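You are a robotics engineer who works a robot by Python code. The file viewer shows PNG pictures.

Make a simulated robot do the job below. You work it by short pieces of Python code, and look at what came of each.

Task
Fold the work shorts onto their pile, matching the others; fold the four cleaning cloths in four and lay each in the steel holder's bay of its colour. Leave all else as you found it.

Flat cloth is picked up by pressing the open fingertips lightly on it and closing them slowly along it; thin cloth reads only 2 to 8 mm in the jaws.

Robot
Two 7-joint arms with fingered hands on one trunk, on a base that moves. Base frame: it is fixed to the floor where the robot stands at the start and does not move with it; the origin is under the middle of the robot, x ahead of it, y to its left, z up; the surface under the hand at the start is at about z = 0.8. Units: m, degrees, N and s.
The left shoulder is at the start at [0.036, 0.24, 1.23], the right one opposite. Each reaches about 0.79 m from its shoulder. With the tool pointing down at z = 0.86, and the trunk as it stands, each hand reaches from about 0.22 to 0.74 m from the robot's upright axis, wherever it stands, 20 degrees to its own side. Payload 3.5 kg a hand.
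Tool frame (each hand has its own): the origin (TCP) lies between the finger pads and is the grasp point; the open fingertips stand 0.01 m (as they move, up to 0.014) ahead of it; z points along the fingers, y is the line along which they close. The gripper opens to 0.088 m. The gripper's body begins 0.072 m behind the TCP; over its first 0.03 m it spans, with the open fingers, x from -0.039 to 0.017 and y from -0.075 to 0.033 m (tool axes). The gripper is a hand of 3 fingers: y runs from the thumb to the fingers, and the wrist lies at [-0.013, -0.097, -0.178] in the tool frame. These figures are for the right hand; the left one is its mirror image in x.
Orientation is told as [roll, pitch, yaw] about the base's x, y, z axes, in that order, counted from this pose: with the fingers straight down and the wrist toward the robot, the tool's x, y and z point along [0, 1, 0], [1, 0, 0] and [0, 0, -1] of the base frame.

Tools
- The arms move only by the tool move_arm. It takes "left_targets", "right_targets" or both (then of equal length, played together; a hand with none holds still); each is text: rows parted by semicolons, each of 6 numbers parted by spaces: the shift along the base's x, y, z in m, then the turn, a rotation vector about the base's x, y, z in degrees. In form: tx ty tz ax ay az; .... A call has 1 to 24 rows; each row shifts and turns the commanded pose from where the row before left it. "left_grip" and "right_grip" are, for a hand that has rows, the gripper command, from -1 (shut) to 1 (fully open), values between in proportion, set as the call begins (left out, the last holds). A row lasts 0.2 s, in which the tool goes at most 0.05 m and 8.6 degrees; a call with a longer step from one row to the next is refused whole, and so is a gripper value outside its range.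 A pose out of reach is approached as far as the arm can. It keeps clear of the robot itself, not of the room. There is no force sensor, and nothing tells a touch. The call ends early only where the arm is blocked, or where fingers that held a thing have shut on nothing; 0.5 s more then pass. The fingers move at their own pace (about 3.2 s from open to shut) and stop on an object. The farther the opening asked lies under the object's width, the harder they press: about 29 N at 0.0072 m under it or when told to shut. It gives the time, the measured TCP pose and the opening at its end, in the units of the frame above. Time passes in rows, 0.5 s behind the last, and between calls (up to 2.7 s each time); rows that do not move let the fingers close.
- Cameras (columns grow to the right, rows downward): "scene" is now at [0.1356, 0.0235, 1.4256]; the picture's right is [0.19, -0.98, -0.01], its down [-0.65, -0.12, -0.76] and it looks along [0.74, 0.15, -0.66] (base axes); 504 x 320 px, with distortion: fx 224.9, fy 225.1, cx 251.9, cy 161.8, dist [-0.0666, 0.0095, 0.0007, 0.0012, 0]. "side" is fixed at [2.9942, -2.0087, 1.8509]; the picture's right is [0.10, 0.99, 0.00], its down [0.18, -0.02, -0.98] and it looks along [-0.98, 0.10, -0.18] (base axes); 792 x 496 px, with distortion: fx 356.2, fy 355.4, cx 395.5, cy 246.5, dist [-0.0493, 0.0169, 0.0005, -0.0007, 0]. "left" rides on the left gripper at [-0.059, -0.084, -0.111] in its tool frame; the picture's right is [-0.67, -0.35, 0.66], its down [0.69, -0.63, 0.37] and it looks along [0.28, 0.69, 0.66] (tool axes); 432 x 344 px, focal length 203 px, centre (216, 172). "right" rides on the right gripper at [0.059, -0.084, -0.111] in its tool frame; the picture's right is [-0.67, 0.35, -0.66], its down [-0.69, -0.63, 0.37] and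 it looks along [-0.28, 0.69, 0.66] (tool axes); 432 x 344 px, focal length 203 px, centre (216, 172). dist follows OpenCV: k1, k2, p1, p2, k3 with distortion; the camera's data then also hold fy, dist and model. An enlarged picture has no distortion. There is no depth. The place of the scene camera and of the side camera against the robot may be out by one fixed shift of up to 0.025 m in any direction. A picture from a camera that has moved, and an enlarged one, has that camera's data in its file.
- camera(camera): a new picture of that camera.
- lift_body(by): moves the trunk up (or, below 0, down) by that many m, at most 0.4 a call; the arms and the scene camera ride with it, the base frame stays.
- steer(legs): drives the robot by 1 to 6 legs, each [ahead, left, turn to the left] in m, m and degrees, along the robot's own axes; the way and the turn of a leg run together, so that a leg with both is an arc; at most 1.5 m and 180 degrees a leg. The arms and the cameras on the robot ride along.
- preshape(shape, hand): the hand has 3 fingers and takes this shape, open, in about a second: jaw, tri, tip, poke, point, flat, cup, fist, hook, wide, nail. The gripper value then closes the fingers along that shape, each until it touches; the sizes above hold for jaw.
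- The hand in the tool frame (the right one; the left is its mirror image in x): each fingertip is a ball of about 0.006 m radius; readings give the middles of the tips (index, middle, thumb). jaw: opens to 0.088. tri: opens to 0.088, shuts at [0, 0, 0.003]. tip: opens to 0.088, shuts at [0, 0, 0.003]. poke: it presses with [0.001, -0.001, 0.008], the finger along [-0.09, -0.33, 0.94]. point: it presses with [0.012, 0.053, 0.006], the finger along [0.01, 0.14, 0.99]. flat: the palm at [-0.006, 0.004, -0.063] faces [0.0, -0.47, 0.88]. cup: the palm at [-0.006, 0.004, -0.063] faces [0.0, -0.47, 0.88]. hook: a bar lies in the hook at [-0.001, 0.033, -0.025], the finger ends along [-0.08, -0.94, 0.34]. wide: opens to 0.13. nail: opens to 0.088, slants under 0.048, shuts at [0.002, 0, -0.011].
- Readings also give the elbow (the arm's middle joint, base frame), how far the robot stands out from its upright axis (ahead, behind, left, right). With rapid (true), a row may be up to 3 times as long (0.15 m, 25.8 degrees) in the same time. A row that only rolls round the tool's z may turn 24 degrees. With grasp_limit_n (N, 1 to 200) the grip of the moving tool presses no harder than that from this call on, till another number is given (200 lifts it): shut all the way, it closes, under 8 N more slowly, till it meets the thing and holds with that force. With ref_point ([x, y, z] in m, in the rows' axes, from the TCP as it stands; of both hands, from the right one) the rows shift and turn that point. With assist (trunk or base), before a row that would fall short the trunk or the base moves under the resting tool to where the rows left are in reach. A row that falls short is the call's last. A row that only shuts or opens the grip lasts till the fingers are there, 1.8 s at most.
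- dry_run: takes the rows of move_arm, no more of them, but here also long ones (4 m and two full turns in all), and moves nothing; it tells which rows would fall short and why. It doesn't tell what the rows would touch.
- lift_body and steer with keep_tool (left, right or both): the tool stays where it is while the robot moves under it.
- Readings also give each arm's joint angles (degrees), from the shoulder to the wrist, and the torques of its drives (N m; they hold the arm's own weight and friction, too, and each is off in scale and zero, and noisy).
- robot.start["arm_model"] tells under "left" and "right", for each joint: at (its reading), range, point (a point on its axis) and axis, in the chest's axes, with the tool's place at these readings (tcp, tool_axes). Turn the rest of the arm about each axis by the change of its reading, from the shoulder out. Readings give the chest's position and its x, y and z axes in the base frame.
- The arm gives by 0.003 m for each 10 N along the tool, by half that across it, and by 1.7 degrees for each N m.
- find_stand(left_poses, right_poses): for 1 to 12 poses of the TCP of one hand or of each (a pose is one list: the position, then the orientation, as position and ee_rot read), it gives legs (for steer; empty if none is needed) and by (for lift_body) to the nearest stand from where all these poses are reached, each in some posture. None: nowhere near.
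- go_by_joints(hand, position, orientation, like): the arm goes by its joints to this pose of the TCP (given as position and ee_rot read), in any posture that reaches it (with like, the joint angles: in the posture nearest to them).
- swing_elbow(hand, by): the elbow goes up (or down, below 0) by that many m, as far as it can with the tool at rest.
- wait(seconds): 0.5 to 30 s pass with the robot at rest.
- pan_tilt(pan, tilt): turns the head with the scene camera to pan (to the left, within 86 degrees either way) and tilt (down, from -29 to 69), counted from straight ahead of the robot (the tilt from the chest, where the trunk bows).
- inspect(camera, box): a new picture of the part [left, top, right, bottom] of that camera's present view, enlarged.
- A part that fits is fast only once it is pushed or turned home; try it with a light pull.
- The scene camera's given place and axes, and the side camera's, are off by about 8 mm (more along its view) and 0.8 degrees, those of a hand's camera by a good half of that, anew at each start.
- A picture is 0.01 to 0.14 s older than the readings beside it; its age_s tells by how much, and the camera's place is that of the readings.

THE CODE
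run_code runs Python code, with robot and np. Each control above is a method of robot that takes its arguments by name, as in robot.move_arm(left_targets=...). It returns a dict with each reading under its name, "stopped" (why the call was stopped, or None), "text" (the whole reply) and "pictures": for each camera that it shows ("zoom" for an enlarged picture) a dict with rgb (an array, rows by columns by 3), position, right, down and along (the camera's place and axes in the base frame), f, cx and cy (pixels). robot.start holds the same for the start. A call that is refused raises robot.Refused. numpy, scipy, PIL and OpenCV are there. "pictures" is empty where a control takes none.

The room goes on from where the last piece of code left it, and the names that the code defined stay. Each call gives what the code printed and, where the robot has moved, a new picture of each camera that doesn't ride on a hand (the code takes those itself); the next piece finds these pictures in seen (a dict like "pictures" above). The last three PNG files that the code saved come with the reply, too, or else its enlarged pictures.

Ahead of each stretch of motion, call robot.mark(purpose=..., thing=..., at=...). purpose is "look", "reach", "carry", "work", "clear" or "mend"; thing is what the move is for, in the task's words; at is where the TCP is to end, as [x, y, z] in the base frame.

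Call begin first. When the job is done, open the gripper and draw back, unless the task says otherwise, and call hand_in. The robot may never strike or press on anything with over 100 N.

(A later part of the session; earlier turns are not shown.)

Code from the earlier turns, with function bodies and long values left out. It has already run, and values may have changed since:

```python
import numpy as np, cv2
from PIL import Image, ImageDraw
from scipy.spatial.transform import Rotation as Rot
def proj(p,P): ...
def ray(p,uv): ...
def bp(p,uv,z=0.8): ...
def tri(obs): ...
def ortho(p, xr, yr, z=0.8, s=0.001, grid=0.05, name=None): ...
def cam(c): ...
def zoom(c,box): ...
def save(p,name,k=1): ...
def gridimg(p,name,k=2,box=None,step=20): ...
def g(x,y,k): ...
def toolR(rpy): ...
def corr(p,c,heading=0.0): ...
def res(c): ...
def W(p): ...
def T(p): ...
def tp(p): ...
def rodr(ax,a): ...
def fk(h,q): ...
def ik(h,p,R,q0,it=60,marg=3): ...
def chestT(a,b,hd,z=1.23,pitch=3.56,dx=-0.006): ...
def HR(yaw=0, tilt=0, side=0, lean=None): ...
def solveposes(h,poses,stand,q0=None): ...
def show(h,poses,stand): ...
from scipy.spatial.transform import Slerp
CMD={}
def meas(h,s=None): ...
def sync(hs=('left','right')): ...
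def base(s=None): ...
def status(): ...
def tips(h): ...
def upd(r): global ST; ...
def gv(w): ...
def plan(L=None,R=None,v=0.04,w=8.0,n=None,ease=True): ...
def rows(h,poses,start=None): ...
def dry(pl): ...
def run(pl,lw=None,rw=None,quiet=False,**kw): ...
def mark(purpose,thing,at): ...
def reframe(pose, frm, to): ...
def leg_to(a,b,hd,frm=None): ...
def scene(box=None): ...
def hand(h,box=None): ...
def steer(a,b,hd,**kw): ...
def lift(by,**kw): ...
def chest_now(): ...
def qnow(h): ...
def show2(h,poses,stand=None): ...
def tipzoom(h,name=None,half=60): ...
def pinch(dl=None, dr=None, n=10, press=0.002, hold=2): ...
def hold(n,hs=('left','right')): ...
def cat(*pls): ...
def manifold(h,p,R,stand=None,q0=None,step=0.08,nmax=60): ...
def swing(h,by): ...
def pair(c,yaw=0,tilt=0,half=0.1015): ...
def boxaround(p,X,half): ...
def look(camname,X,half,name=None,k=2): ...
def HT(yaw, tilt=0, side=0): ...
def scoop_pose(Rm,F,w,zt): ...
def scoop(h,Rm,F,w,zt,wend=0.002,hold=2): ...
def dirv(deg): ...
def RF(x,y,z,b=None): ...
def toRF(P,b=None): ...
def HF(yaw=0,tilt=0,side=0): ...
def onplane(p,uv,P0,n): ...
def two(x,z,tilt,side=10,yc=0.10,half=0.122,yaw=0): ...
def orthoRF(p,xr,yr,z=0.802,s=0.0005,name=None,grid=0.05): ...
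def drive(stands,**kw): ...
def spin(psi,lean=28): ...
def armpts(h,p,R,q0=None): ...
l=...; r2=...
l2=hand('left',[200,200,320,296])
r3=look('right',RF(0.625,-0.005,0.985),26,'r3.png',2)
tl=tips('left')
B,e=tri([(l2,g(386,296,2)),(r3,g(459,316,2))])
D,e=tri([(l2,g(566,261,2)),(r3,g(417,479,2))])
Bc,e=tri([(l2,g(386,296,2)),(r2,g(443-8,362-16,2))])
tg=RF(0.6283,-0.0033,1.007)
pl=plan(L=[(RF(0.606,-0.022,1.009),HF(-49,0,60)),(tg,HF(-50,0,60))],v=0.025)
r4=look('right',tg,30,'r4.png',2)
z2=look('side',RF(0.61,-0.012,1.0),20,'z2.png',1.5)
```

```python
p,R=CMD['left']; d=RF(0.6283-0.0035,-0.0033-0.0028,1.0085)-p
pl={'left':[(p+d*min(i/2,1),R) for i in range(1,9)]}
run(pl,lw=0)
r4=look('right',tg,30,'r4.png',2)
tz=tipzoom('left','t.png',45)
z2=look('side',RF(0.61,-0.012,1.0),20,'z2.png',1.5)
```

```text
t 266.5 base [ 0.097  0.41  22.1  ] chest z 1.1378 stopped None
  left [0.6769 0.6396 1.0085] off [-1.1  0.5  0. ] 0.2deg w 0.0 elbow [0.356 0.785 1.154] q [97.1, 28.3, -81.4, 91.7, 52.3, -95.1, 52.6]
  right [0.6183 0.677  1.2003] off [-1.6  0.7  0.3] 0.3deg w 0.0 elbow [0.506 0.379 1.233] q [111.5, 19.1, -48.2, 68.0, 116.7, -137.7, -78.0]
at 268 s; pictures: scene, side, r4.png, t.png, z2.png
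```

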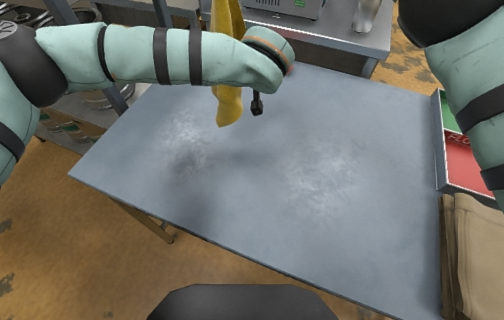

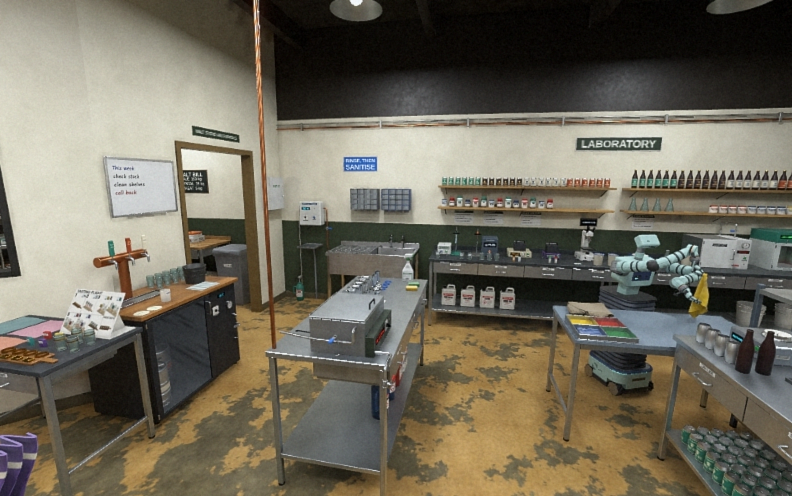

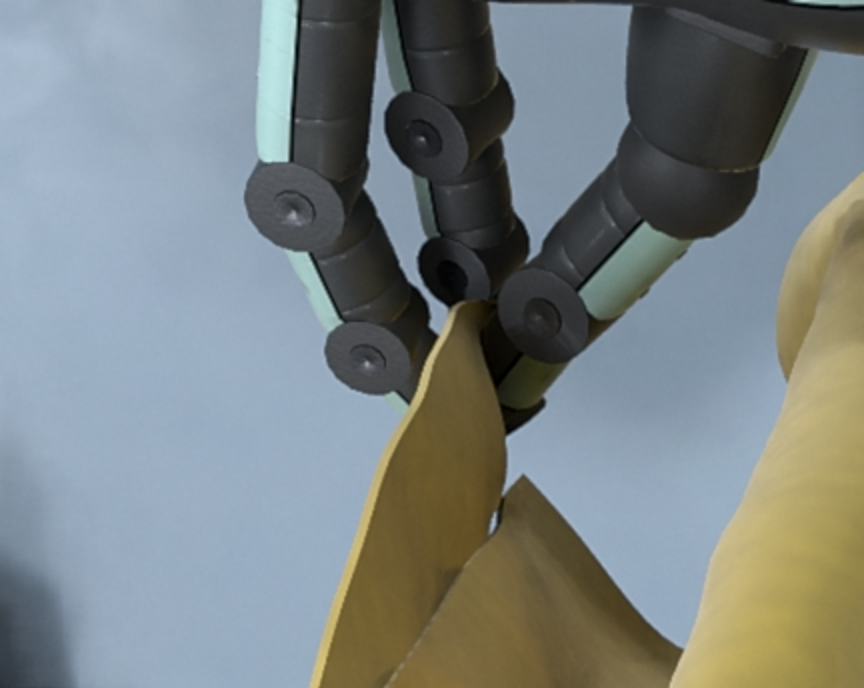

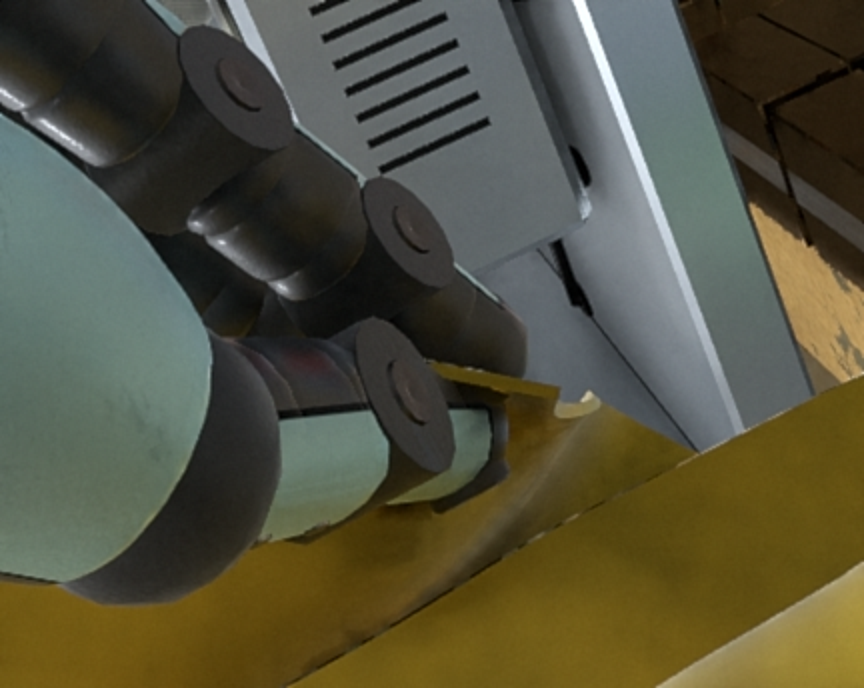

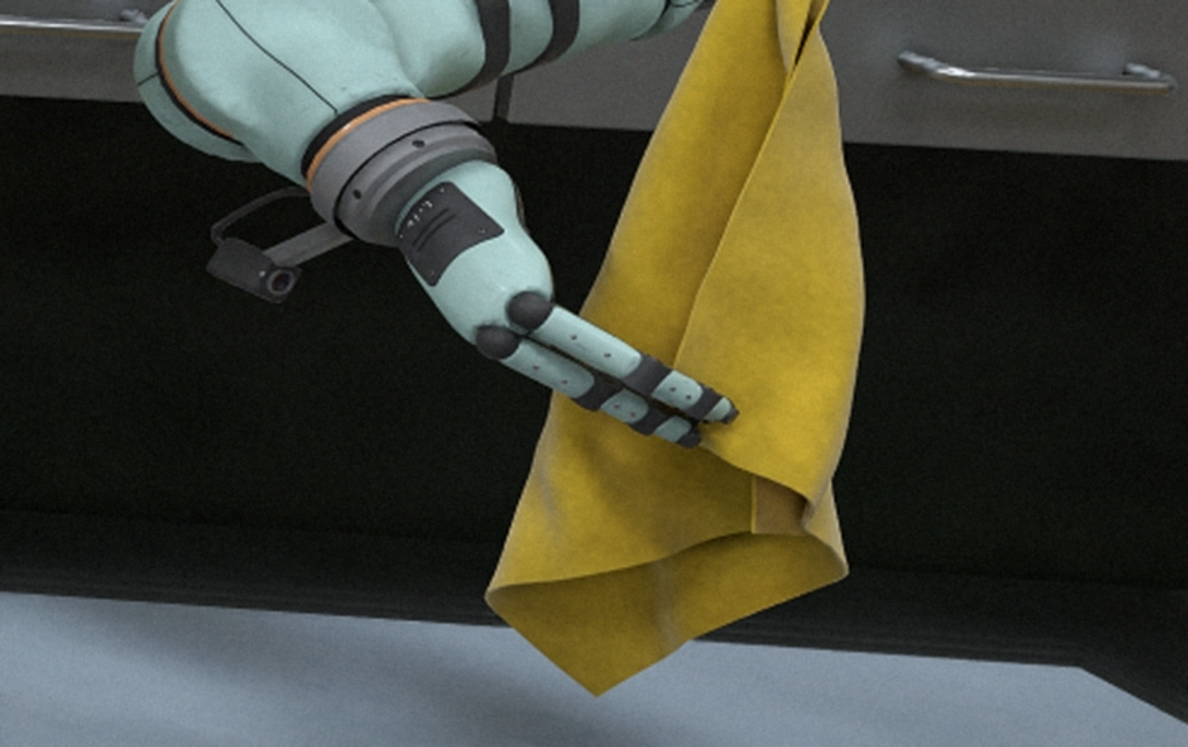

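```python
c,Rc=chest_now()
def leanR(yaw,fx=0,fy=0):
    # yaw in robot frame, then fingers lean forward by fx and to the left by fy (robot axes)
    return Rot.from_euler('z',base()[2],degrees=True).as_matrix()@Rot.from_rotvec(np.radians([fy,-fx,0])).as_matrix()@HT(yaw,0)
def chain(h,poses,q=None,every=False):
    q=qnow(h) if q is None else q; prev=CMD[h]
    for p,R in poses:
        n=max(2,int(np.degrees(Rot.from_matrix(R@prev[1].T).magnitude())/8)+1,int(np.linalg.norm(p-prev[0])/0.03)+1)
        S=Slerp([0,1],Rot.from_matrix([prev[1],R])); em=0
        for t in np.linspace(0,1,n+1)[1:]:
            q,e,P=armpts(h,prev[0]+(p-prev[0])*t,S(t).as_matrix(),q); em=max(em,e)
        prev=(p,R); print('  ',h,toRF(p).round(3),'err %.3f/%.3f'%(e,em),np.degrees(q).round(),'el',P[3].round(2),'wr',P[5].round(2))
    return q
for yf in (-45,-70,-90):
    print(yf)
    chain('right',[(RF(0.60,0.03,1.20),spin(140,28)),(RF(0.62,0.0,1.19),leanR(70,30)),(RF(0.62,0.0,1.16),leanR(0,20)),(RF(0.62,0.0,1.12),leanR(yf,10)),
      (RF(0.60,-0.05,1.08),leanR(yf,0)),(RF(0.60,0.11,0.925),leanR(yf,0,-8)),(RF(0.60,-0.03,0.821),leanR(yf,0,20))])
```

```text
-45
   right [0.6  0.03 1.2 ] err 0.000/0.000 [ 116.   17.  -53.   55.  112. -126.  -38.] el [ 0.36 -0.17  1.25] wr [0.49 0.06 1.37]
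   right [0.62 0.   1.19] err 0.000/0.000 [ 95.  35. -38.  79.  94. -86.   5.] el [ 0.38 -0.29  1.17] wr [ 0.51 -0.1   1.33]
   right [0.62 0.   1.16] err 0.000/0.000 [  99.   31.  -50.   86.   74. -113.  101.] el [ 0.38 -0.26  1.18] wr [ 0.47 -0.01  1.29]
   right [0.62 0.   1.12] err 0.000/0.000 [ 106.   17.  -56.   60.   99. -146.  155.] el [ 0.38 -0.18  1.2 ] wr [0.51 0.06 1.28]
   right [ 0.6  -0.05  1.08] err 0.000/0.000 [ 101.   25.  -59.   70.  115. -153.  161.] el [ 0.38 -0.23  1.18] wr [0.52 0.01 1.26]
   right [0.6   0.11  0.925] err 0.032/0.032 [ 105.  -20.  -59.    5.   65. -107.  126.] el [ 0.29 -0.02  1.13] wr [0.52 0.16 1.1 ]
   right [ 0.6   -0.03   0.821] err 0.000/0.002 [  68.   21.  -55.   73.   67. -104.  140.] el [ 0.35 -0.26  1.01] wr [ 0.52 -0.03  1.01]
-70
   right [0.6  0.03 1.2 ] err 0.000/0.000 [ 116.   17.  -53.   55.  112. -126.  -38.] el [ 0.36 -0.17  1.25] wr [0.49 0.06 1.37]
   right [0.62 0.   1.19] err 0.000/0.000 [ 95.  35. -38.  79.  94. -86.   5.] el [ 0.38 -0.29  1.17] wr [ 0.51 -0.1   1.33]
   right [0.62 0.   1.16] err 0.000/0.000 [  99.   31.  -50.   86.   74. -113.  101.] el [ 0.38 -0.26  1.18] wr [ 0.47 -0.01  1.29]
   right [0.62 0.   1.12] err 0.000/0.000 [ 120.    8.  -81.   34.  122. -140.  169.] el [ 0.35 -0.12  1.24] wr [0.54 0.09 1.29]
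   right [ 0.6  -0.05  1.08] err 0.000/0.000 [ 120.   20.  -95.   51.  139. -135.  169.] el [ 0.36 -0.17  1.26] wr [0.56 0.04 1.26]
   right [0.6   0.11  0.925] err 0.066/0.066 [ 106.  -19.  -55.    7.   69. -121.  154.] el [ 0.3  -0.02  1.14] wr [0.51 0.17 1.11]
   right [ 0.6   -0.03   0.821] err 0.000/0.043 [  71.   11.  -45.   58.   73. -122.  160.] el [ 0.35 -0.21  1.01] wr [ 0.55 -0.01  1.02]
-90
   right [0.6  0.03 1.2 ] err 0.000/0.000 [ 116.   17.  -53.   55.  112. -126.  -38.] el [ 0.36 -0.17  1.25] wr [0.49 0.06 1.37]
   right [0.62 0.   1.19] err 0.000/0.000 [ 95.  35. -38.  79.  94. -86.   5.] el [ 0.38 -0.29  1.17] wr [ 0.51 -0.1   1.33]
   right [0.62 0.   1.16] err 0.000/0.000 [  99.   31.  -50.   86.   74. -113.  101.] el [ 0.38 -0.26  1.18] wr [ 0.47 -0.01  1.29]
   right [0.62 0.   1.12] err 0.047/0.047 [ 116.   -3.  -30.   16.   80. -155.  169.] el [ 0.33 -0.08  1.22] wr [0.55 0.09 1.3 ]
   right [ 0.6  -0.05  1.08] err 0.001/0.013 [ 117.   -7.   91.    5.  -41. -153.  169.] el [ 0.35 -0.1   1.22] wr [0.59 0.05 1.26]
   right [0.6   0.11  0.925] err 0.159/0.159 [ 111.  -15.  139.    5. -116. -127.  169.] el [ 0.34 -0.07  1.15] wr [0.56 0.1  1.15]
   right [ 0.6   -0.03   0.821] err 0.012/0.124 [  95.   -9.  144.    5. -114. -102.  148.] el [ 0.35 -0.12  1.07] wr [0.6  0.01 1.02]
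at 268 s; pictures: none, as the robot has not moved
```

```python
Lw=[(RF(0.54,-0.045,1.022),HF(-60,0,50)),(RF(0.475,0.02,1.045),HF(-85,0,36)),(RF(0.455,0.11,1.11),HF(-115,0,30)),(RF(0.48,0.145,1.18),HF(-140,0,38)),(RF(0.50,0.15,1.20),HF(-150,0,45))]
Rw=[(RF(0.605,0.03,1.20),spin(150,28)),(RF(0.62,-0.005,1.185),leanR(97,32)),(RF(0.605,-0.025,1.12),leanR(58,15,20)),(RF(0.565,0.012,1.05),HF(36,5,50)),(RF(0.54,0.075,1.015),HF(30,0,70))]
pl=plan(L=Lw,R=Rw)
r=dry(pl)
ql=qnow('left'); qr=qnow('right')
def segd(a0,a1,b0,b1):
    t=np.linspace(0,1,15)[:,None]; A=a0+(a1-a0)*t; Bq=b0+(b1-b0)*t
    return np.linalg.norm(A[:,None]-Bq[None],axis=2).min()
def check(pl,step=3):
    ql=qnow('left'); qr=qnow('right')
    for i,((p,R),(pr,Rr_)) in enumerate(zip(pl['left'],pl['right'])):
        ql,e,P=armpts('left',p,R,ql); qr,e2,Q=armpts('right',pr,Rr_,qr)
        La=[P[3],P[5],toRF(p-R[:,2]*0.07)]; Ra=[Q[3],Q[5],toRF(pr-Rr_[:,2]*0.07)]
        dm=min(segd(La[a],La[a+1],Ra[b],Ra[b+1]) for a in (0,1) for b in (0,1))
        if i%step==0 or i==len(pl['left'])-1: print(i,'d %.3f arms %.2f'%(np.linalg.norm(p-pr),dm),'L %.3f'%e,np.degrees(ql).round(),P[3].round(2),'R %.3f'%e2,np.degrees(qr).round(),Q[3].round(2))
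check(pl)
```

```text
31 rows; dry: every row is in reach
left fingertips at the last pose, as now bent (base frame): [[0.701, 0.555, 1.195], [0.708, 0.545, 1.204], [0.707, 0.553, 1.2]]
right fingertips at the last pose, as now bent (base frame): [[0.744, 0.485, 1.02], [0.746, 0.478, 1.007], [0.744, 0.481, 1.013]]
0 d 0.202 arms 0.15 L 0.000 [ 97.  28. -81.  93.  53. -95.  53.] [0.38 0.25 1.15] R 0.000 [ 111.   19.  -48.   67.  115. -136.  -76.] [ 0.37 -0.18  1.23]
3 d 0.203 arms 0.16 L 0.000 [ 98.  28. -78. 101.  59. -98.  55.] [0.38 0.25 1.16] R 0.000 [ 113.   18.  -50.   61.  112. -131.  -59.] [ 0.37 -0.17  1.24]
6 d 0.203 arms 0.16 L 0.000 [ 97.  33. -75. 110.  63. -95.  53.] [0.38 0.27 1.17] R 0.000 [ 114.   18.  -50.   55.  111. -125.  -45.] [ 0.36 -0.17  1.24]
9 d 0.202 arms 0.20 L 0.000 [ 95.  42. -72. 119.  67. -85.  43.] [0.37 0.32 1.17] R 0.000 [ 110.   23.  -44.   56.  112. -116.  -38.] [ 0.37 -0.21  1.23]
12 d 0.203 arms 0.20 L 0.000 [ 93.  53. -67. 124.  74. -72.  28.] [0.35 0.37 1.18] R 0.000 [ 103.   29.  -38.   62.  112. -104.  -29.] [ 0.38 -0.25  1.2 ]
15 d 0.199 arms 0.21 L 0.000 [ 91.  64. -63. 126.  91. -60.   3.] [0.32 0.42 1.19] R 0.000 [ 94.  34. -34.  71. 109. -93. -15.] [ 0.38 -0.29  1.17]
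18 d 0.198 arms 0.23 L 0.000 [ 88.  74. -57. 122. 123. -60. -33.] [0.28 0.46 1.2 ] R 0.000 [ 83.  38. -31.  83. 103. -80.   3.] [ 0.37 -0.33  1.12]
21 d 0.202 arms 0.25 L 0.000 [ 87.  75. -51. 112. 146. -73. -53.] [0.27 0.46 1.2 ] R 0.000 [ 76.  39. -30.  86. 100. -73.  19.] [ 0.36 -0.34  1.09]
24 d 0.200 arms 0.27 L 0.000 [ 87.  74. -48. 102. 159. -85. -64.] [0.28 0.46 1.2 ] R 0.000 [ 74.  37. -32.  82. 110. -74.  32.] [ 0.35 -0.34  1.07]
27 d 0.205 arms 0.29 L 0.006 [  74.   49.  -10.   92.  161. -127.  -40.] [0.34 0.39 1.11] R 0.000 [ 69.  35. -33.  81. 116. -71.  44.] [ 0.35 -0.33  1.04]
30 d 0.204 arms 0.29 L 0.035 [  74.   45.   -5.   83.  161. -131.  -51.] [0.34 0.38 1.1 ] R 0.000 [ 61.  25. -33.  81. 114. -59.  46.] [ 0.33 -0.3   0.99]
at 268 s; pictures: scene, side
```

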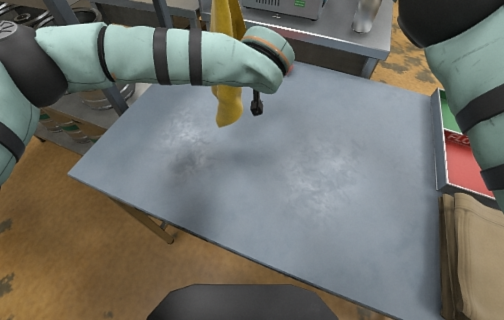

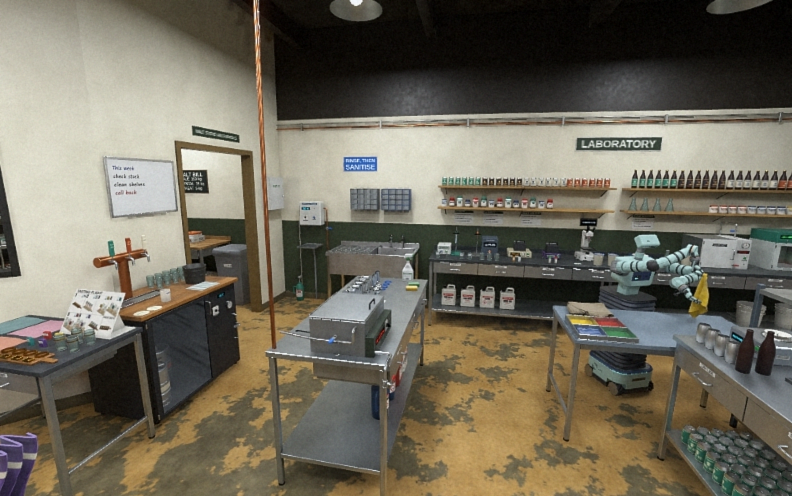

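```python
Lw=[(RF(0.54,-0.045,1.022),HF(-60,0,50)),(RF(0.475,0.02,1.045),HF(-85,0,36)),(RF(0.455,0.11,1.11),HF(-112,-4,32)),(RF(0.475,0.14,1.175),HF(-128,-10,38)),(RF(0.49,0.145,1.195),HF(-135,-14,42))]
Rw=[(RF(0.605,0.03,1.20),spin(150,28)),(RF(0.62,-0.005,1.185),leanR(97,32)),(RF(0.605,-0.025,1.12),leanR(60,15,20)),(RF(0.57,0.02,1.05),HF(42,8,48)),(RF(0.545,0.08,1.012),HF(38,8,66))]
pl=plan(L=Lw,R=Rw)
r=dry(pl); check(pl,4)
def two2(cx,cy,z,az,tl,tr,side=12,half=0.122):
    # held edge from the right hand to the left one at azimuth az; tl/tr: finger lean along az-90
    u=np.array([np.cos(np.radians(az)),np.sin(np.radians(az))])
    return (RF(cx+half*u[0],cy+half*u[1],z),HF(az-270,-tl,side)),(RF(cx-half*u[0],cy-half*u[1],z),HF(az-90,tr,side))
az=132; f=np.array([np.cos(np.radians(az-90)),np.sin(np.radians(az-90))]); c0=np.array([0.53,0.08])
seq=[(0.0,1.12,15,15),(0.03,1.04,15,15),(-0.025,0.995,12,12),(-0.12,0.925,8,8),(-0.06,0.895,0,0),(0.015,0.821,-15,-22)]
ps=[two2(*(c0+f*s),z,az,tl,tr) for s,z,tl,tr in seq]
chain('left',Lw+[p[0] for p in ps]); chain('right',Rw+[p[1] for p in ps])
```

```text
30 rows; dry: every row is in reach
left fingertips at the last pose, as now bent (base frame): [[0.691, 0.549, 1.191], [0.7, 0.541, 1.199], [0.697, 0.549, 1.196]]
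right fingertips at the last pose, as now bent (base frame): [[0.748, 0.49, 1.017], [0.752, 0.483, 1.004], [0.749, 0.486, 1.01]]
0 d 0.202 arms 0.15 L 0.000 [ 97.  28. -81.  93.  53. -95.  53.] [0.38 0.25 1.15] R 0.000 [ 111.   19.  -48.   67.  115. -136.  -76.] [ 0.37 -0.18  1.23]
4 d 0.204 arms 0.16 L 0.000 [ 98.  29. -77. 103.  60. -98.  55.] [0.38 0.25 1.16] R 0.000 [ 114.   18.  -51.   59.  112. -129.  -54.] [ 0.36 -0.17  1.24]
8 d 0.202 arms 0.19 L 0.000 [ 96.  39. -73. 116.  65. -88.  47.] [0.38 0.31 1.17] R 0.000 [ 112.   21.  -46.   55.  112. -119.  -40.] [ 0.37 -0.19  1.24]
12 d 0.203 arms 0.20 L 0.000 [ 93.  53. -67. 124.  74. -72.  28.] [0.35 0.37 1.18] R 0.000 [ 102.   29.  -38.   62.  112. -104.  -29.] [ 0.38 -0.25  1.2 ]
16 d 0.196 arms 0.21 L 0.000 [ 91.  68. -62. 126.  99. -59.  -7.] [0.3  0.44 1.2 ] R 0.000 [ 90.  35. -33.  75. 108. -88.  -9.] [ 0.38 -0.3   1.15]
20 d 0.202 arms 0.24 L 0.000 [ 90.  77. -54. 118. 134. -68. -42.] [0.27 0.46 1.21] R 0.000 [ 76.  39. -30.  86. 100. -74.  13.] [ 0.36 -0.34  1.09]
24 d 0.196 arms 0.27 L 0.000 [ 92.  77. -50. 111. 145. -78. -54.] [0.27 0.46 1.22] R 0.000 [ 74.  35. -32.  78. 114. -75.  28.] [ 0.36 -0.33  1.07]
28 d 0.199 arms 0.28 L 0.000 [ 93.  75. -47. 103. 152. -87. -66.] [0.27 0.46 1.22] R 0.000 [ 64.  26. -32.  77. 118. -64.  36.] [ 0.34 -0.3   1.  ]
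29 d 0.202 arms 0.28 L 0.000 [ 93.  75. -47. 101. 153. -88. -68.] [0.27 0.46 1.22] R 0.000 [ 62.  23. -32.  76. 117. -61.  35.] [ 0.33 -0.29  0.99]
   left [ 0.54  -0.045  1.022] err 0.000/0.000 [ 98.  31. -76. 107.  62. -97.  55.] el [0.38 0.26 1.16] wr [ 0.38 -0.03  1.15]
   left [0.475 0.02  1.045] err 0.000/0.000 [ 92.  57. -66. 126.  79. -66.  20.] el [0.34 0.39 1.18] wr [0.37 0.11 1.2 ]
   left [0.455 0.11  1.11 ] err 0.000/0.000 [ 92.  77. -57. 119. 133. -66. -41.] el [0.27 0.46 1.21] wr [0.41 0.22 1.27]
   left [0.475 0.14  1.175] err 0.000/0.000 [ 94.  77. -51. 106. 151. -82. -61.] el [0.27 0.46 1.23] wr [0.43 0.26 1.34]
   left [0.49  0.145 1.195] err 0.000/0.000 [ 95.  75. -49. 101. 153. -87. -69.] el [0.27 0.46 1.23] wr [0.45 0.27 1.35]
   left [0.448 0.171 1.12 ] err 0.006/0.006 [  92.   68.  -50.  102.  161. -115.  -40.] el [0.3  0.43 1.21] wr [0.46 0.22 1.31]
   left [0.471 0.191 1.04 ] err 0.000/0.000 [  80.   66.  -49.  101.  152. -112.  -49.] el [0.3  0.44 1.16] wr [0.49 0.24 1.24]
   left [0.43  0.154 0.995] err 0.000/0.000 [  73.   64.  -48.  112.  144. -103.  -47.] el [0.3  0.45 1.13] wr [0.46 0.21 1.19]
   left [0.359 0.09  0.925] err 0.000/0.000 [ 65.  56. -52. 124. 127. -91. -39.] el [0.3  0.43 1.07] wr [0.39 0.16 1.11]
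   left [0.404 0.131 0.895] err 0.000/0.000 [ 58.  57. -49. 109. 138. -95. -57.] el [0.28 0.44 1.05] wr [0.46 0.21 1.07]
   left [0.46  0.181 0.821] err 0.000/0.000 [  56.   49.  -50.   73.  156. -111.  -79.] el [0.29 0.41 1.02] wr [0.55 0.29 0.97]
   right [0.605 0.03  1.2  ] err 0.000/0.000 [ 115.   17.  -52.   56.  111. -127.  -47.] el [ 0.36 -0.17  1.24] wr [0.49 0.06 1.37]
   right [ 0.62  -0.005  1.185] err 0.000/0.000 [ 98.  31. -35.  66. 111. -99. -24.] el [ 0.38 -0.27  1.19] wr [ 0.55 -0.1   1.35]
   right [ 0.605 -0.025  1.12 ] err 0.000/0.000 [ 76.  39. -30.  88.  98. -73.  12.] el [ 0.36 -0.34  1.09] wr [ 0.53 -0.17  1.24]
   right [0.57 0.02 1.05] err 0.000/0.000 [ 71.  32. -33.  75. 119. -74.  36.] el [ 0.35 -0.32  1.05] wr [ 0.57 -0.16  1.15]
   right [0.545 0.08  1.012] err 0.000/0.000 [ 62.  23. -32.  76. 117. -61.  35.] el [ 0.33 -0.29  0.99] wr [ 0.55 -0.12  1.06]
   right [ 0.612 -0.011  1.12 ] err 0.000/0.000 [ 85.  39. -39.  82.  99. -77.  38.] el [ 0.37 -0.33  1.13] wr [ 0.54 -0.14  1.26]
   right [0.634 0.009 1.04 ] err 0.000/0.000 [ 79.  33. -41.  76.  90. -69.  31.] el [ 0.37 -0.31  1.09] wr [ 0.56 -0.12  1.18]
   right [ 0.593 -0.027  0.995] err 0.000/0.000 [ 70.  40. -42.  90.  89. -69.  35.] el [ 0.34 -0.36  1.06] wr [ 0.53 -0.15  1.14]
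   right [ 0.522 -0.091  0.925] err 0.000/0.000 [ 55.  52. -41. 107.  87. -67.  37.] el [ 0.29 -0.42  1.03] wr [ 0.47 -0.21  1.08]
   right [ 0.567 -0.051  0.895] err 0.000/0.000 [ 65.  40. -47.  88.  90. -72.  33.] el [ 0.33 -0.36  1.03] wr [ 0.53 -0.15  1.07]
   right [ 0.623 -0.001  0.821] err 0.013/0.013 [ 89.   1. -48.   5. 100. -81.   0.] el [ 0.36 -0.13  1.09] wr [ 0.63 -0.06  1.01]
at 268 s; pictures: scene, side
```

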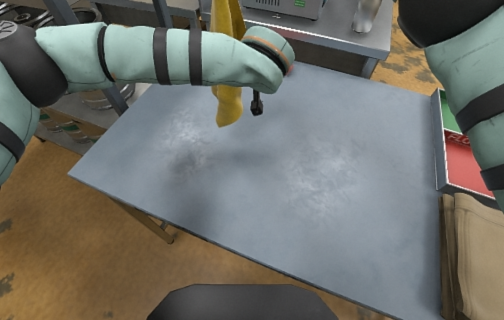

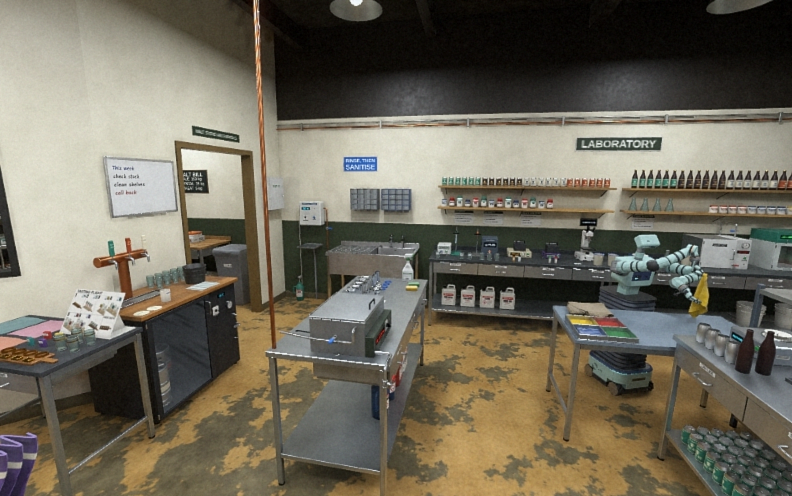

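```python
pl_all=plan(L=Lw,R=Rw)
mark('work','yellow cloth',Lw[2][0])
run({h:x[:21] for h,x in pl_all.items()})
z2=look('side',RF(0.53,0.04,1.02),42,'z2.png',1.5)
tz=tipzoom('right','t.png',70)
l=hand('left'); save(l,'l.png',2)
```

```text
t 272.9 base [ 0.097  0.41  22.1  ] chest z 1.1369 stopped None
  left [0.4757 0.6874 1.1154] off [-1.2  0.8  0.3] 0.2deg w 0.0 elbow [0.169 0.941 1.207] q [89.3, 76.1, -52.1, 118.2, 134.4, -69.7, -40.2]
  right [0.6639 0.6153 1.1151] off [-1.6  0.8  0.3] 0.2deg w 0.0 elbow [0.556 0.223 1.092] q [76.8, 39.7, -30.4, 87.5, 100.1, -73.1, 14.5]
at 275 s; pictures: scene, side, z2.png, t.png, l.png
```

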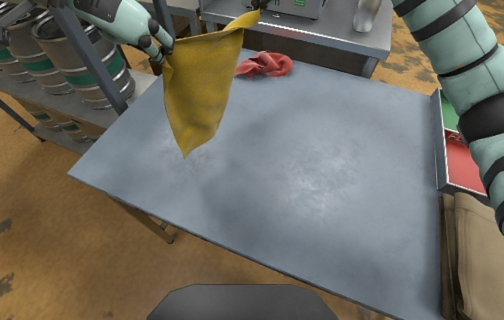

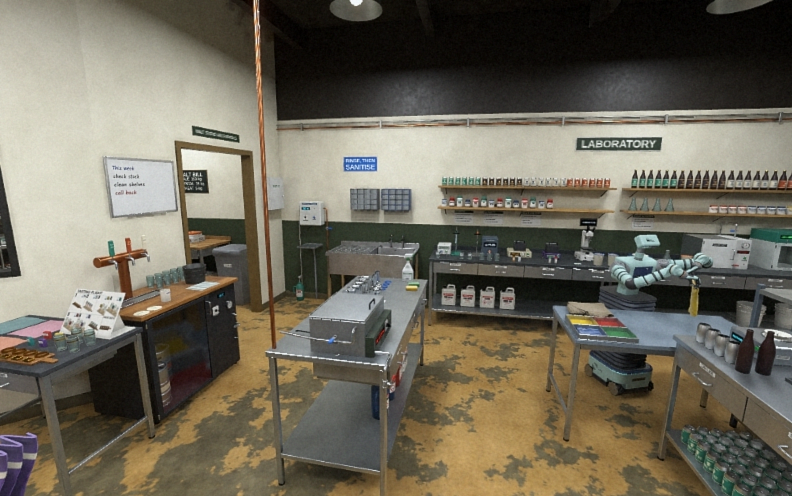

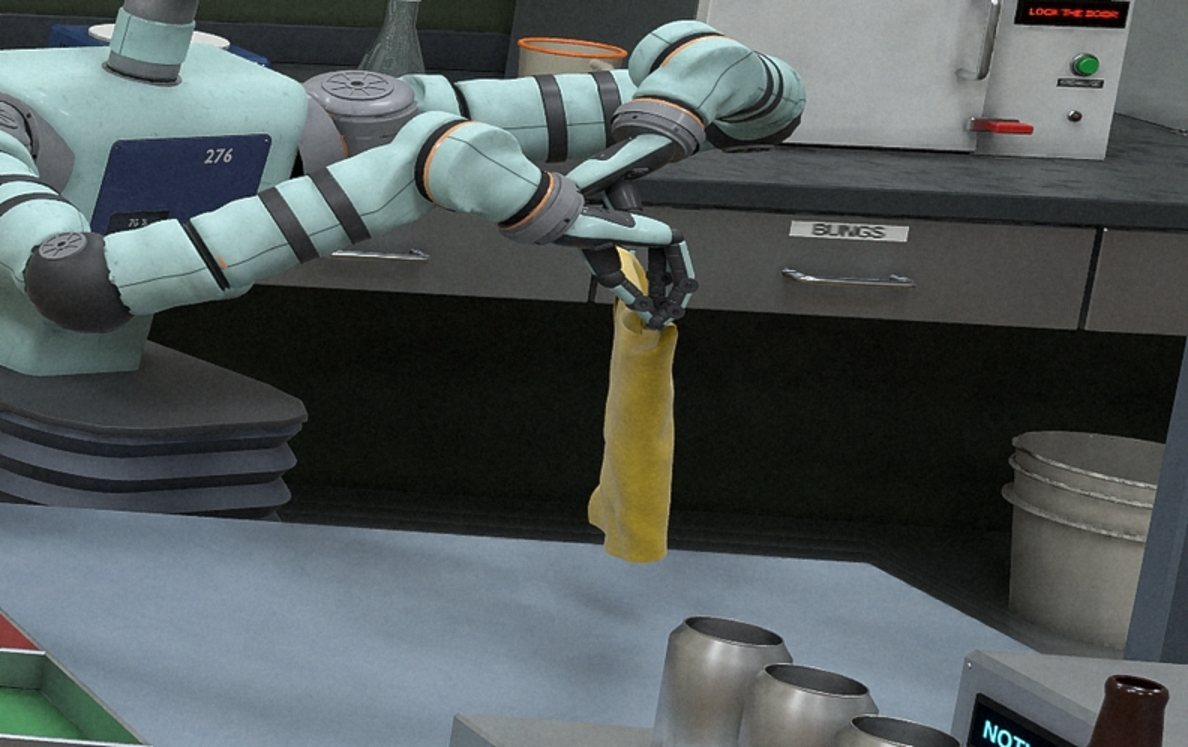

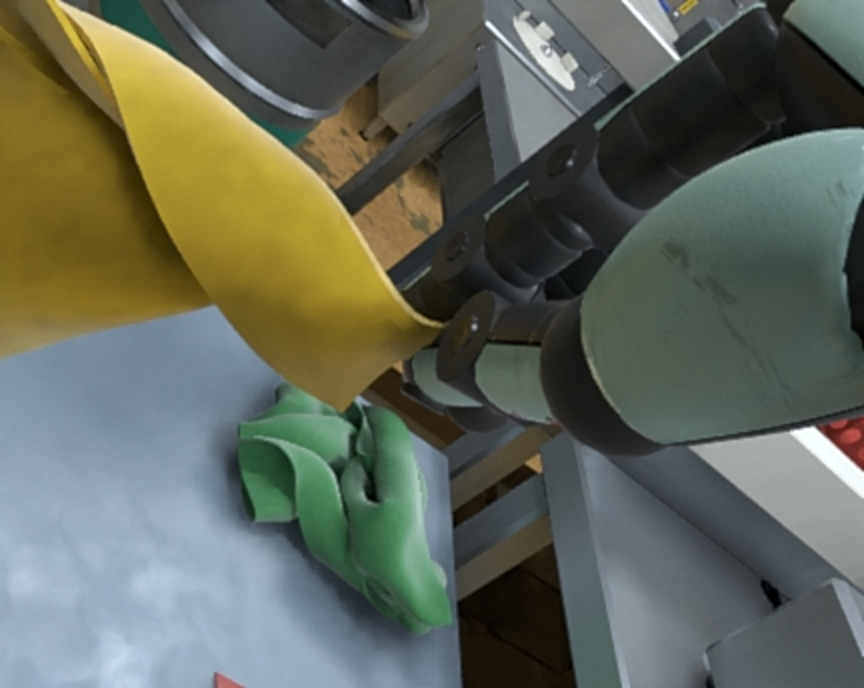

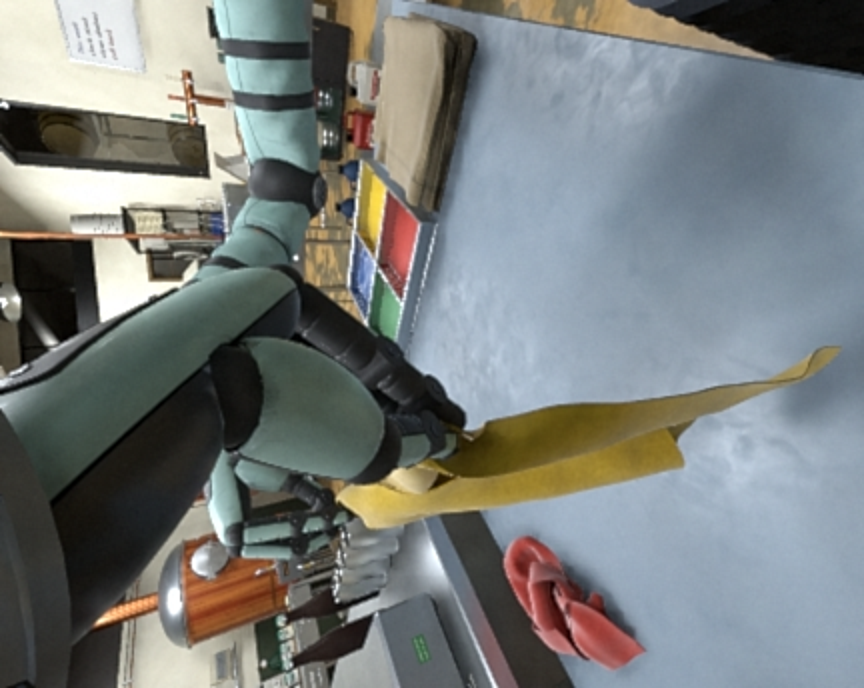

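```python
zs=scene([130,0,290,102]); save(zs,'z.png',2)
zs2=scene([70,0,330,165]); save(zs2,'z3.png',2)
r_=hand('right'); save(r_,'r.png',2)
```

```text
at 275 s; pictures: z.png, z3.png, r.png
```

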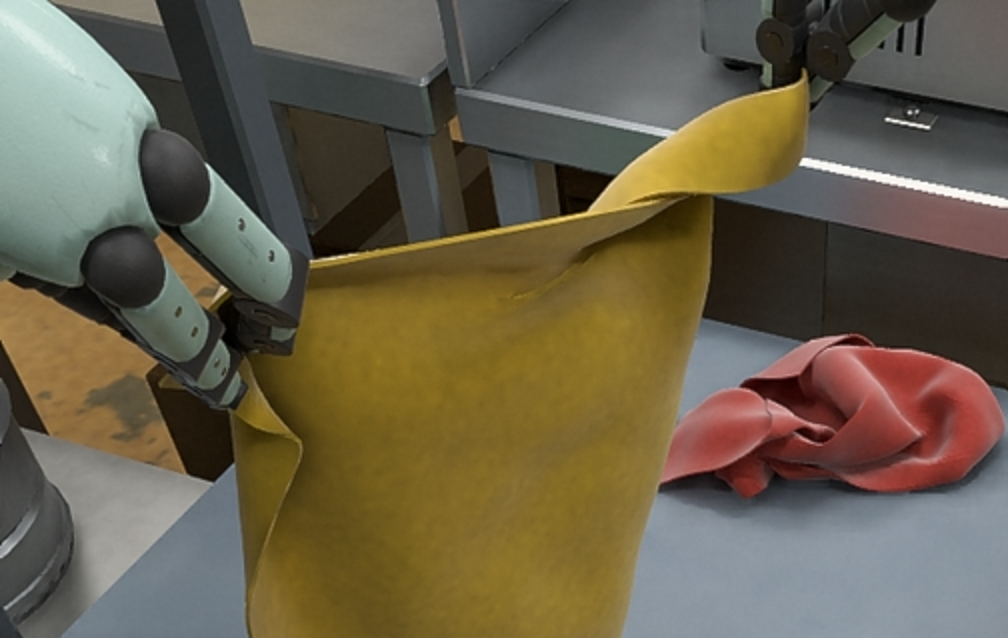

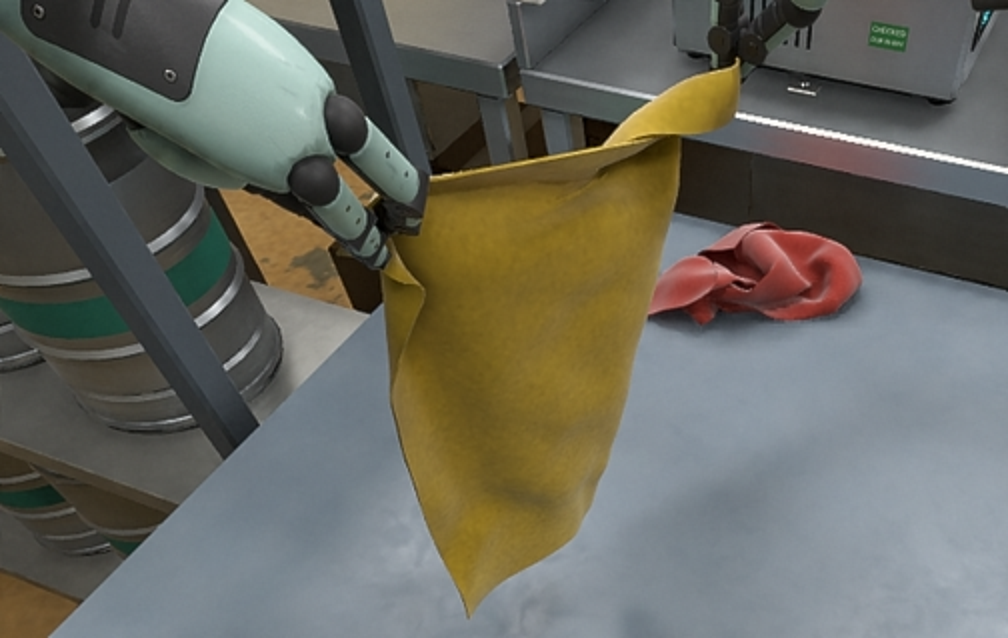

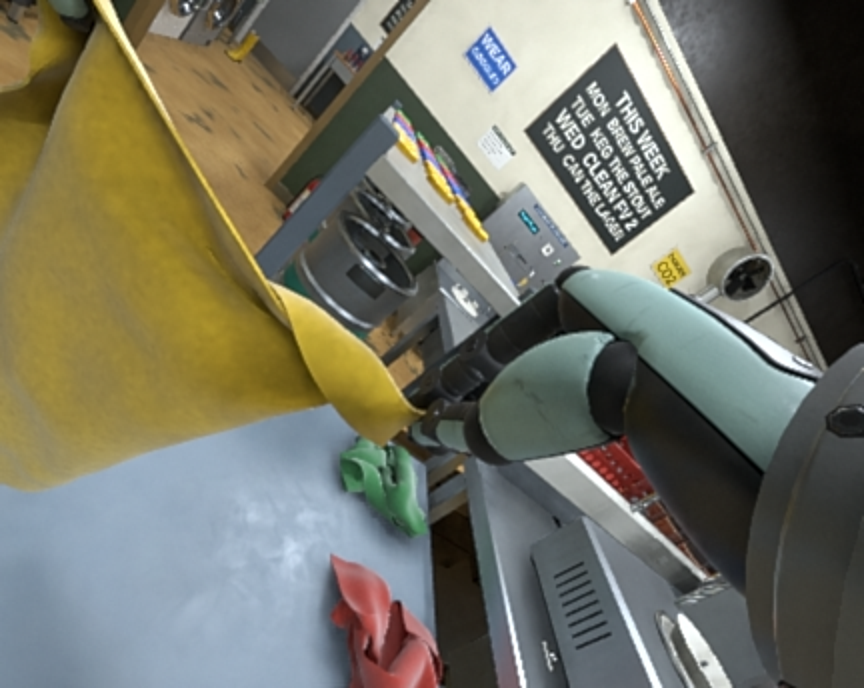

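```python
mark('mend','yellow cloth',Rw[-1][0])
run({h:x[21:] for h,x in pl_all.items()},quiet=True)
p,R=CMD['right']
mark('clear','yellow cloth',p-R[:,2]*0.07)
pl=cat(hold(2,('right',)),plan(R=[(p-R[:,2]*0.07+[0,0,-0.02],HF(35,4,74))],v=0.02))
run(pl,rw=0.036)
zs=look('scene',RF(0.52,0.12,1.0),70,'z.png',2)
z2=look('side',RF(0.52,0.10,1.02),36,'z2.png',1.5)
r_=hand('right'); save(r_,'r.png',2)
```

```text
t 280.0 base [ 0.097  0.41  22.1  ] chest z 1.1389 stopped None
  left [0.495  0.7299 1.1951] off [-1.2  1.4  0.1] 0.2deg w 0.0 elbow [0.178 0.936 1.219] q [92.1, 74.0, -44.8, 101.6, 152.5, -89.0, -66.3]
  right [0.6216 0.6515 1.0207] off [-1.4  0.9  0.8] 0.1deg w 0.0347 elbow [0.519 0.256 0.998] q [62.2, 25.6, -27.0, 67.2, 130.9, -69.3, 32.4]
at 284 s; pictures: scene, side, z.png, z2.png, r.png
```

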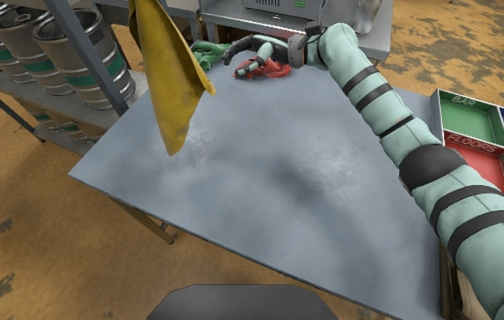

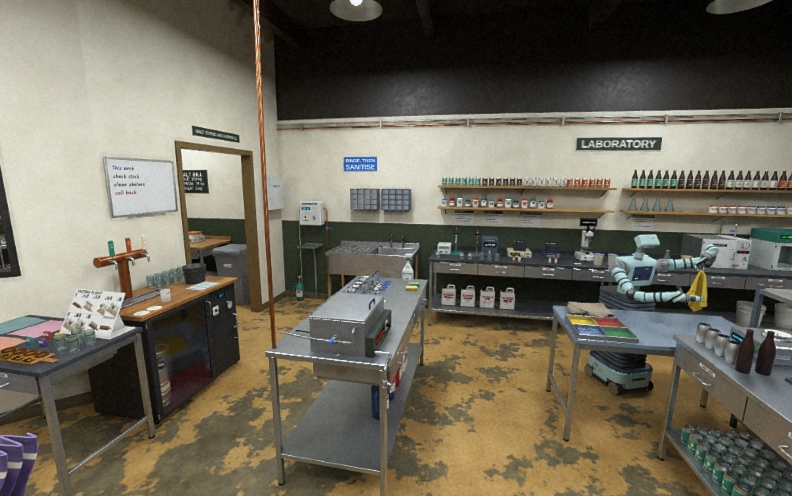

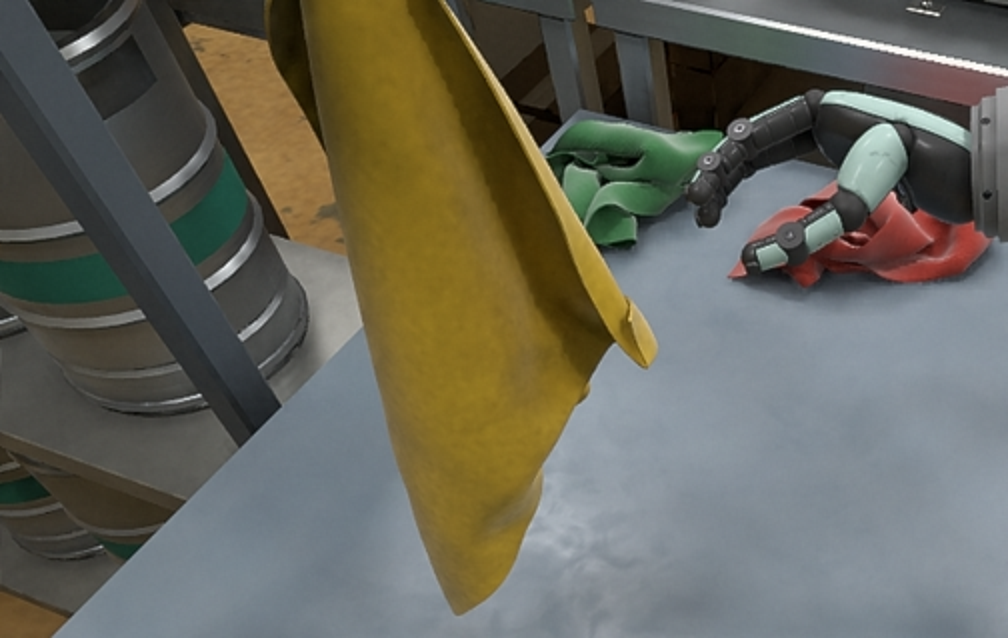

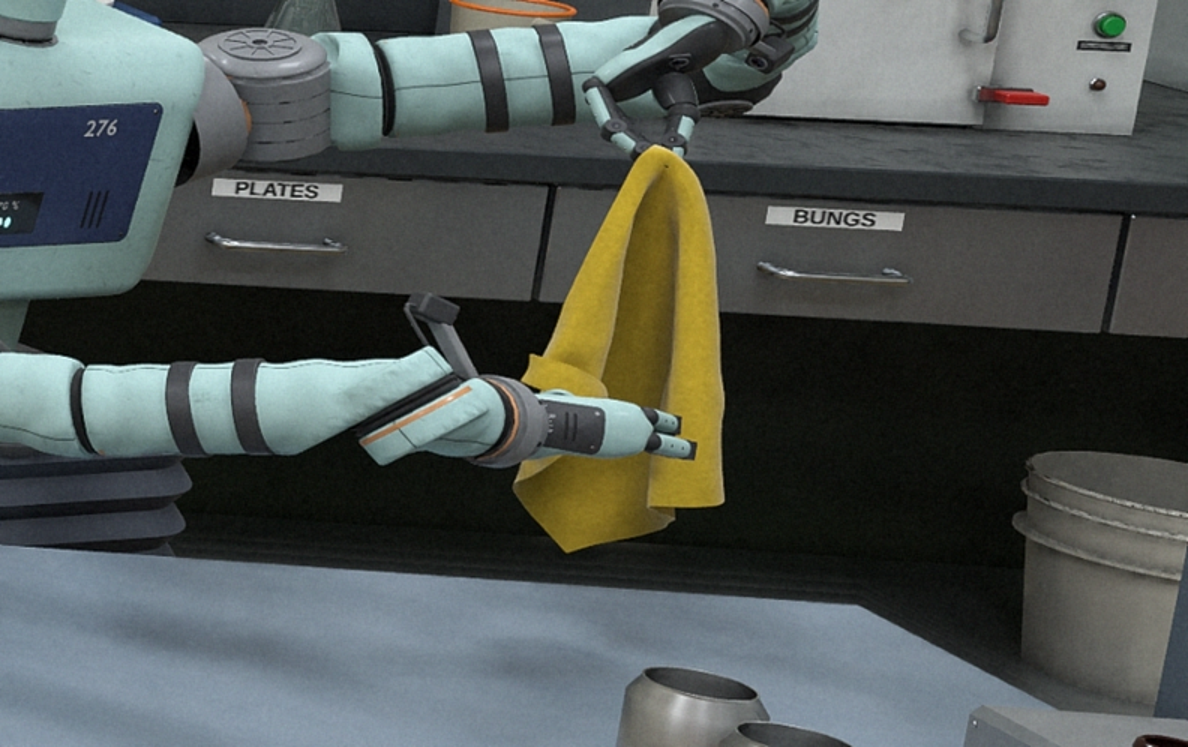

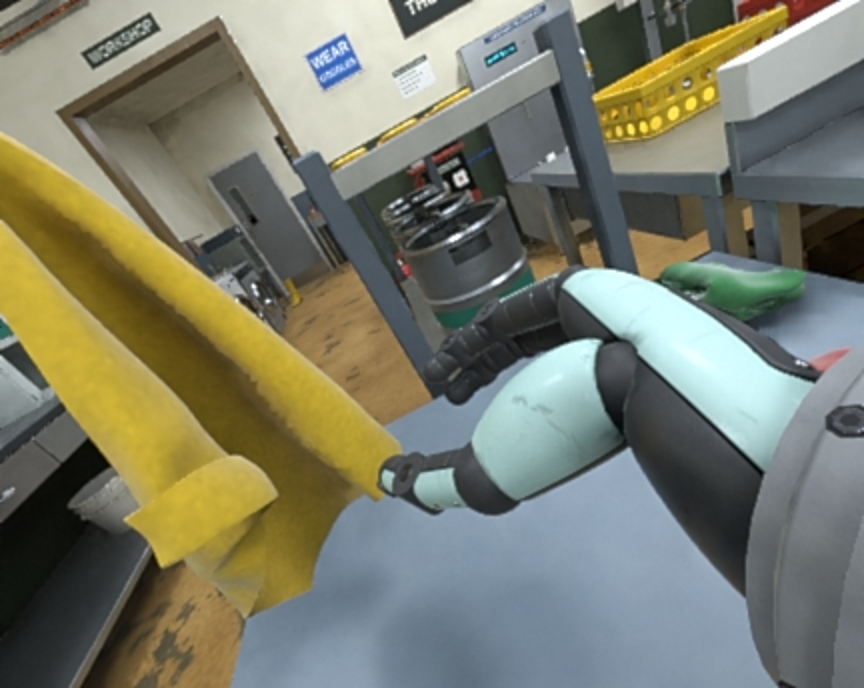

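```python
A0,e=tri([(zs,g(628,297,2)),(r_,g(125,518,2))]); print(toRF(A0).round(3),e)
za=look('scene',A0,25,'z.png',2)
ra=hand('right',[30,190,180,330]); save(ra,'r.png',2)
la=hand('left'); la2=look('left',A0,45); 
sa=look('side',A0,14)
I=Image.new('RGB',(1728,688)); I.paste(Image.fromarray(la2['rgb']).resize((864,688),Image.BICUBIC),(0,0)); I.paste(Image.fromarray(sa['rgb']),(864,0)); I.save('m.png')
```

```text
[0.482 0.061 1.05 ] [array([2.8, 4.7]), array([-0.2, -6.1])]
at 284 s; pictures: z.png, r.png, m.png
```

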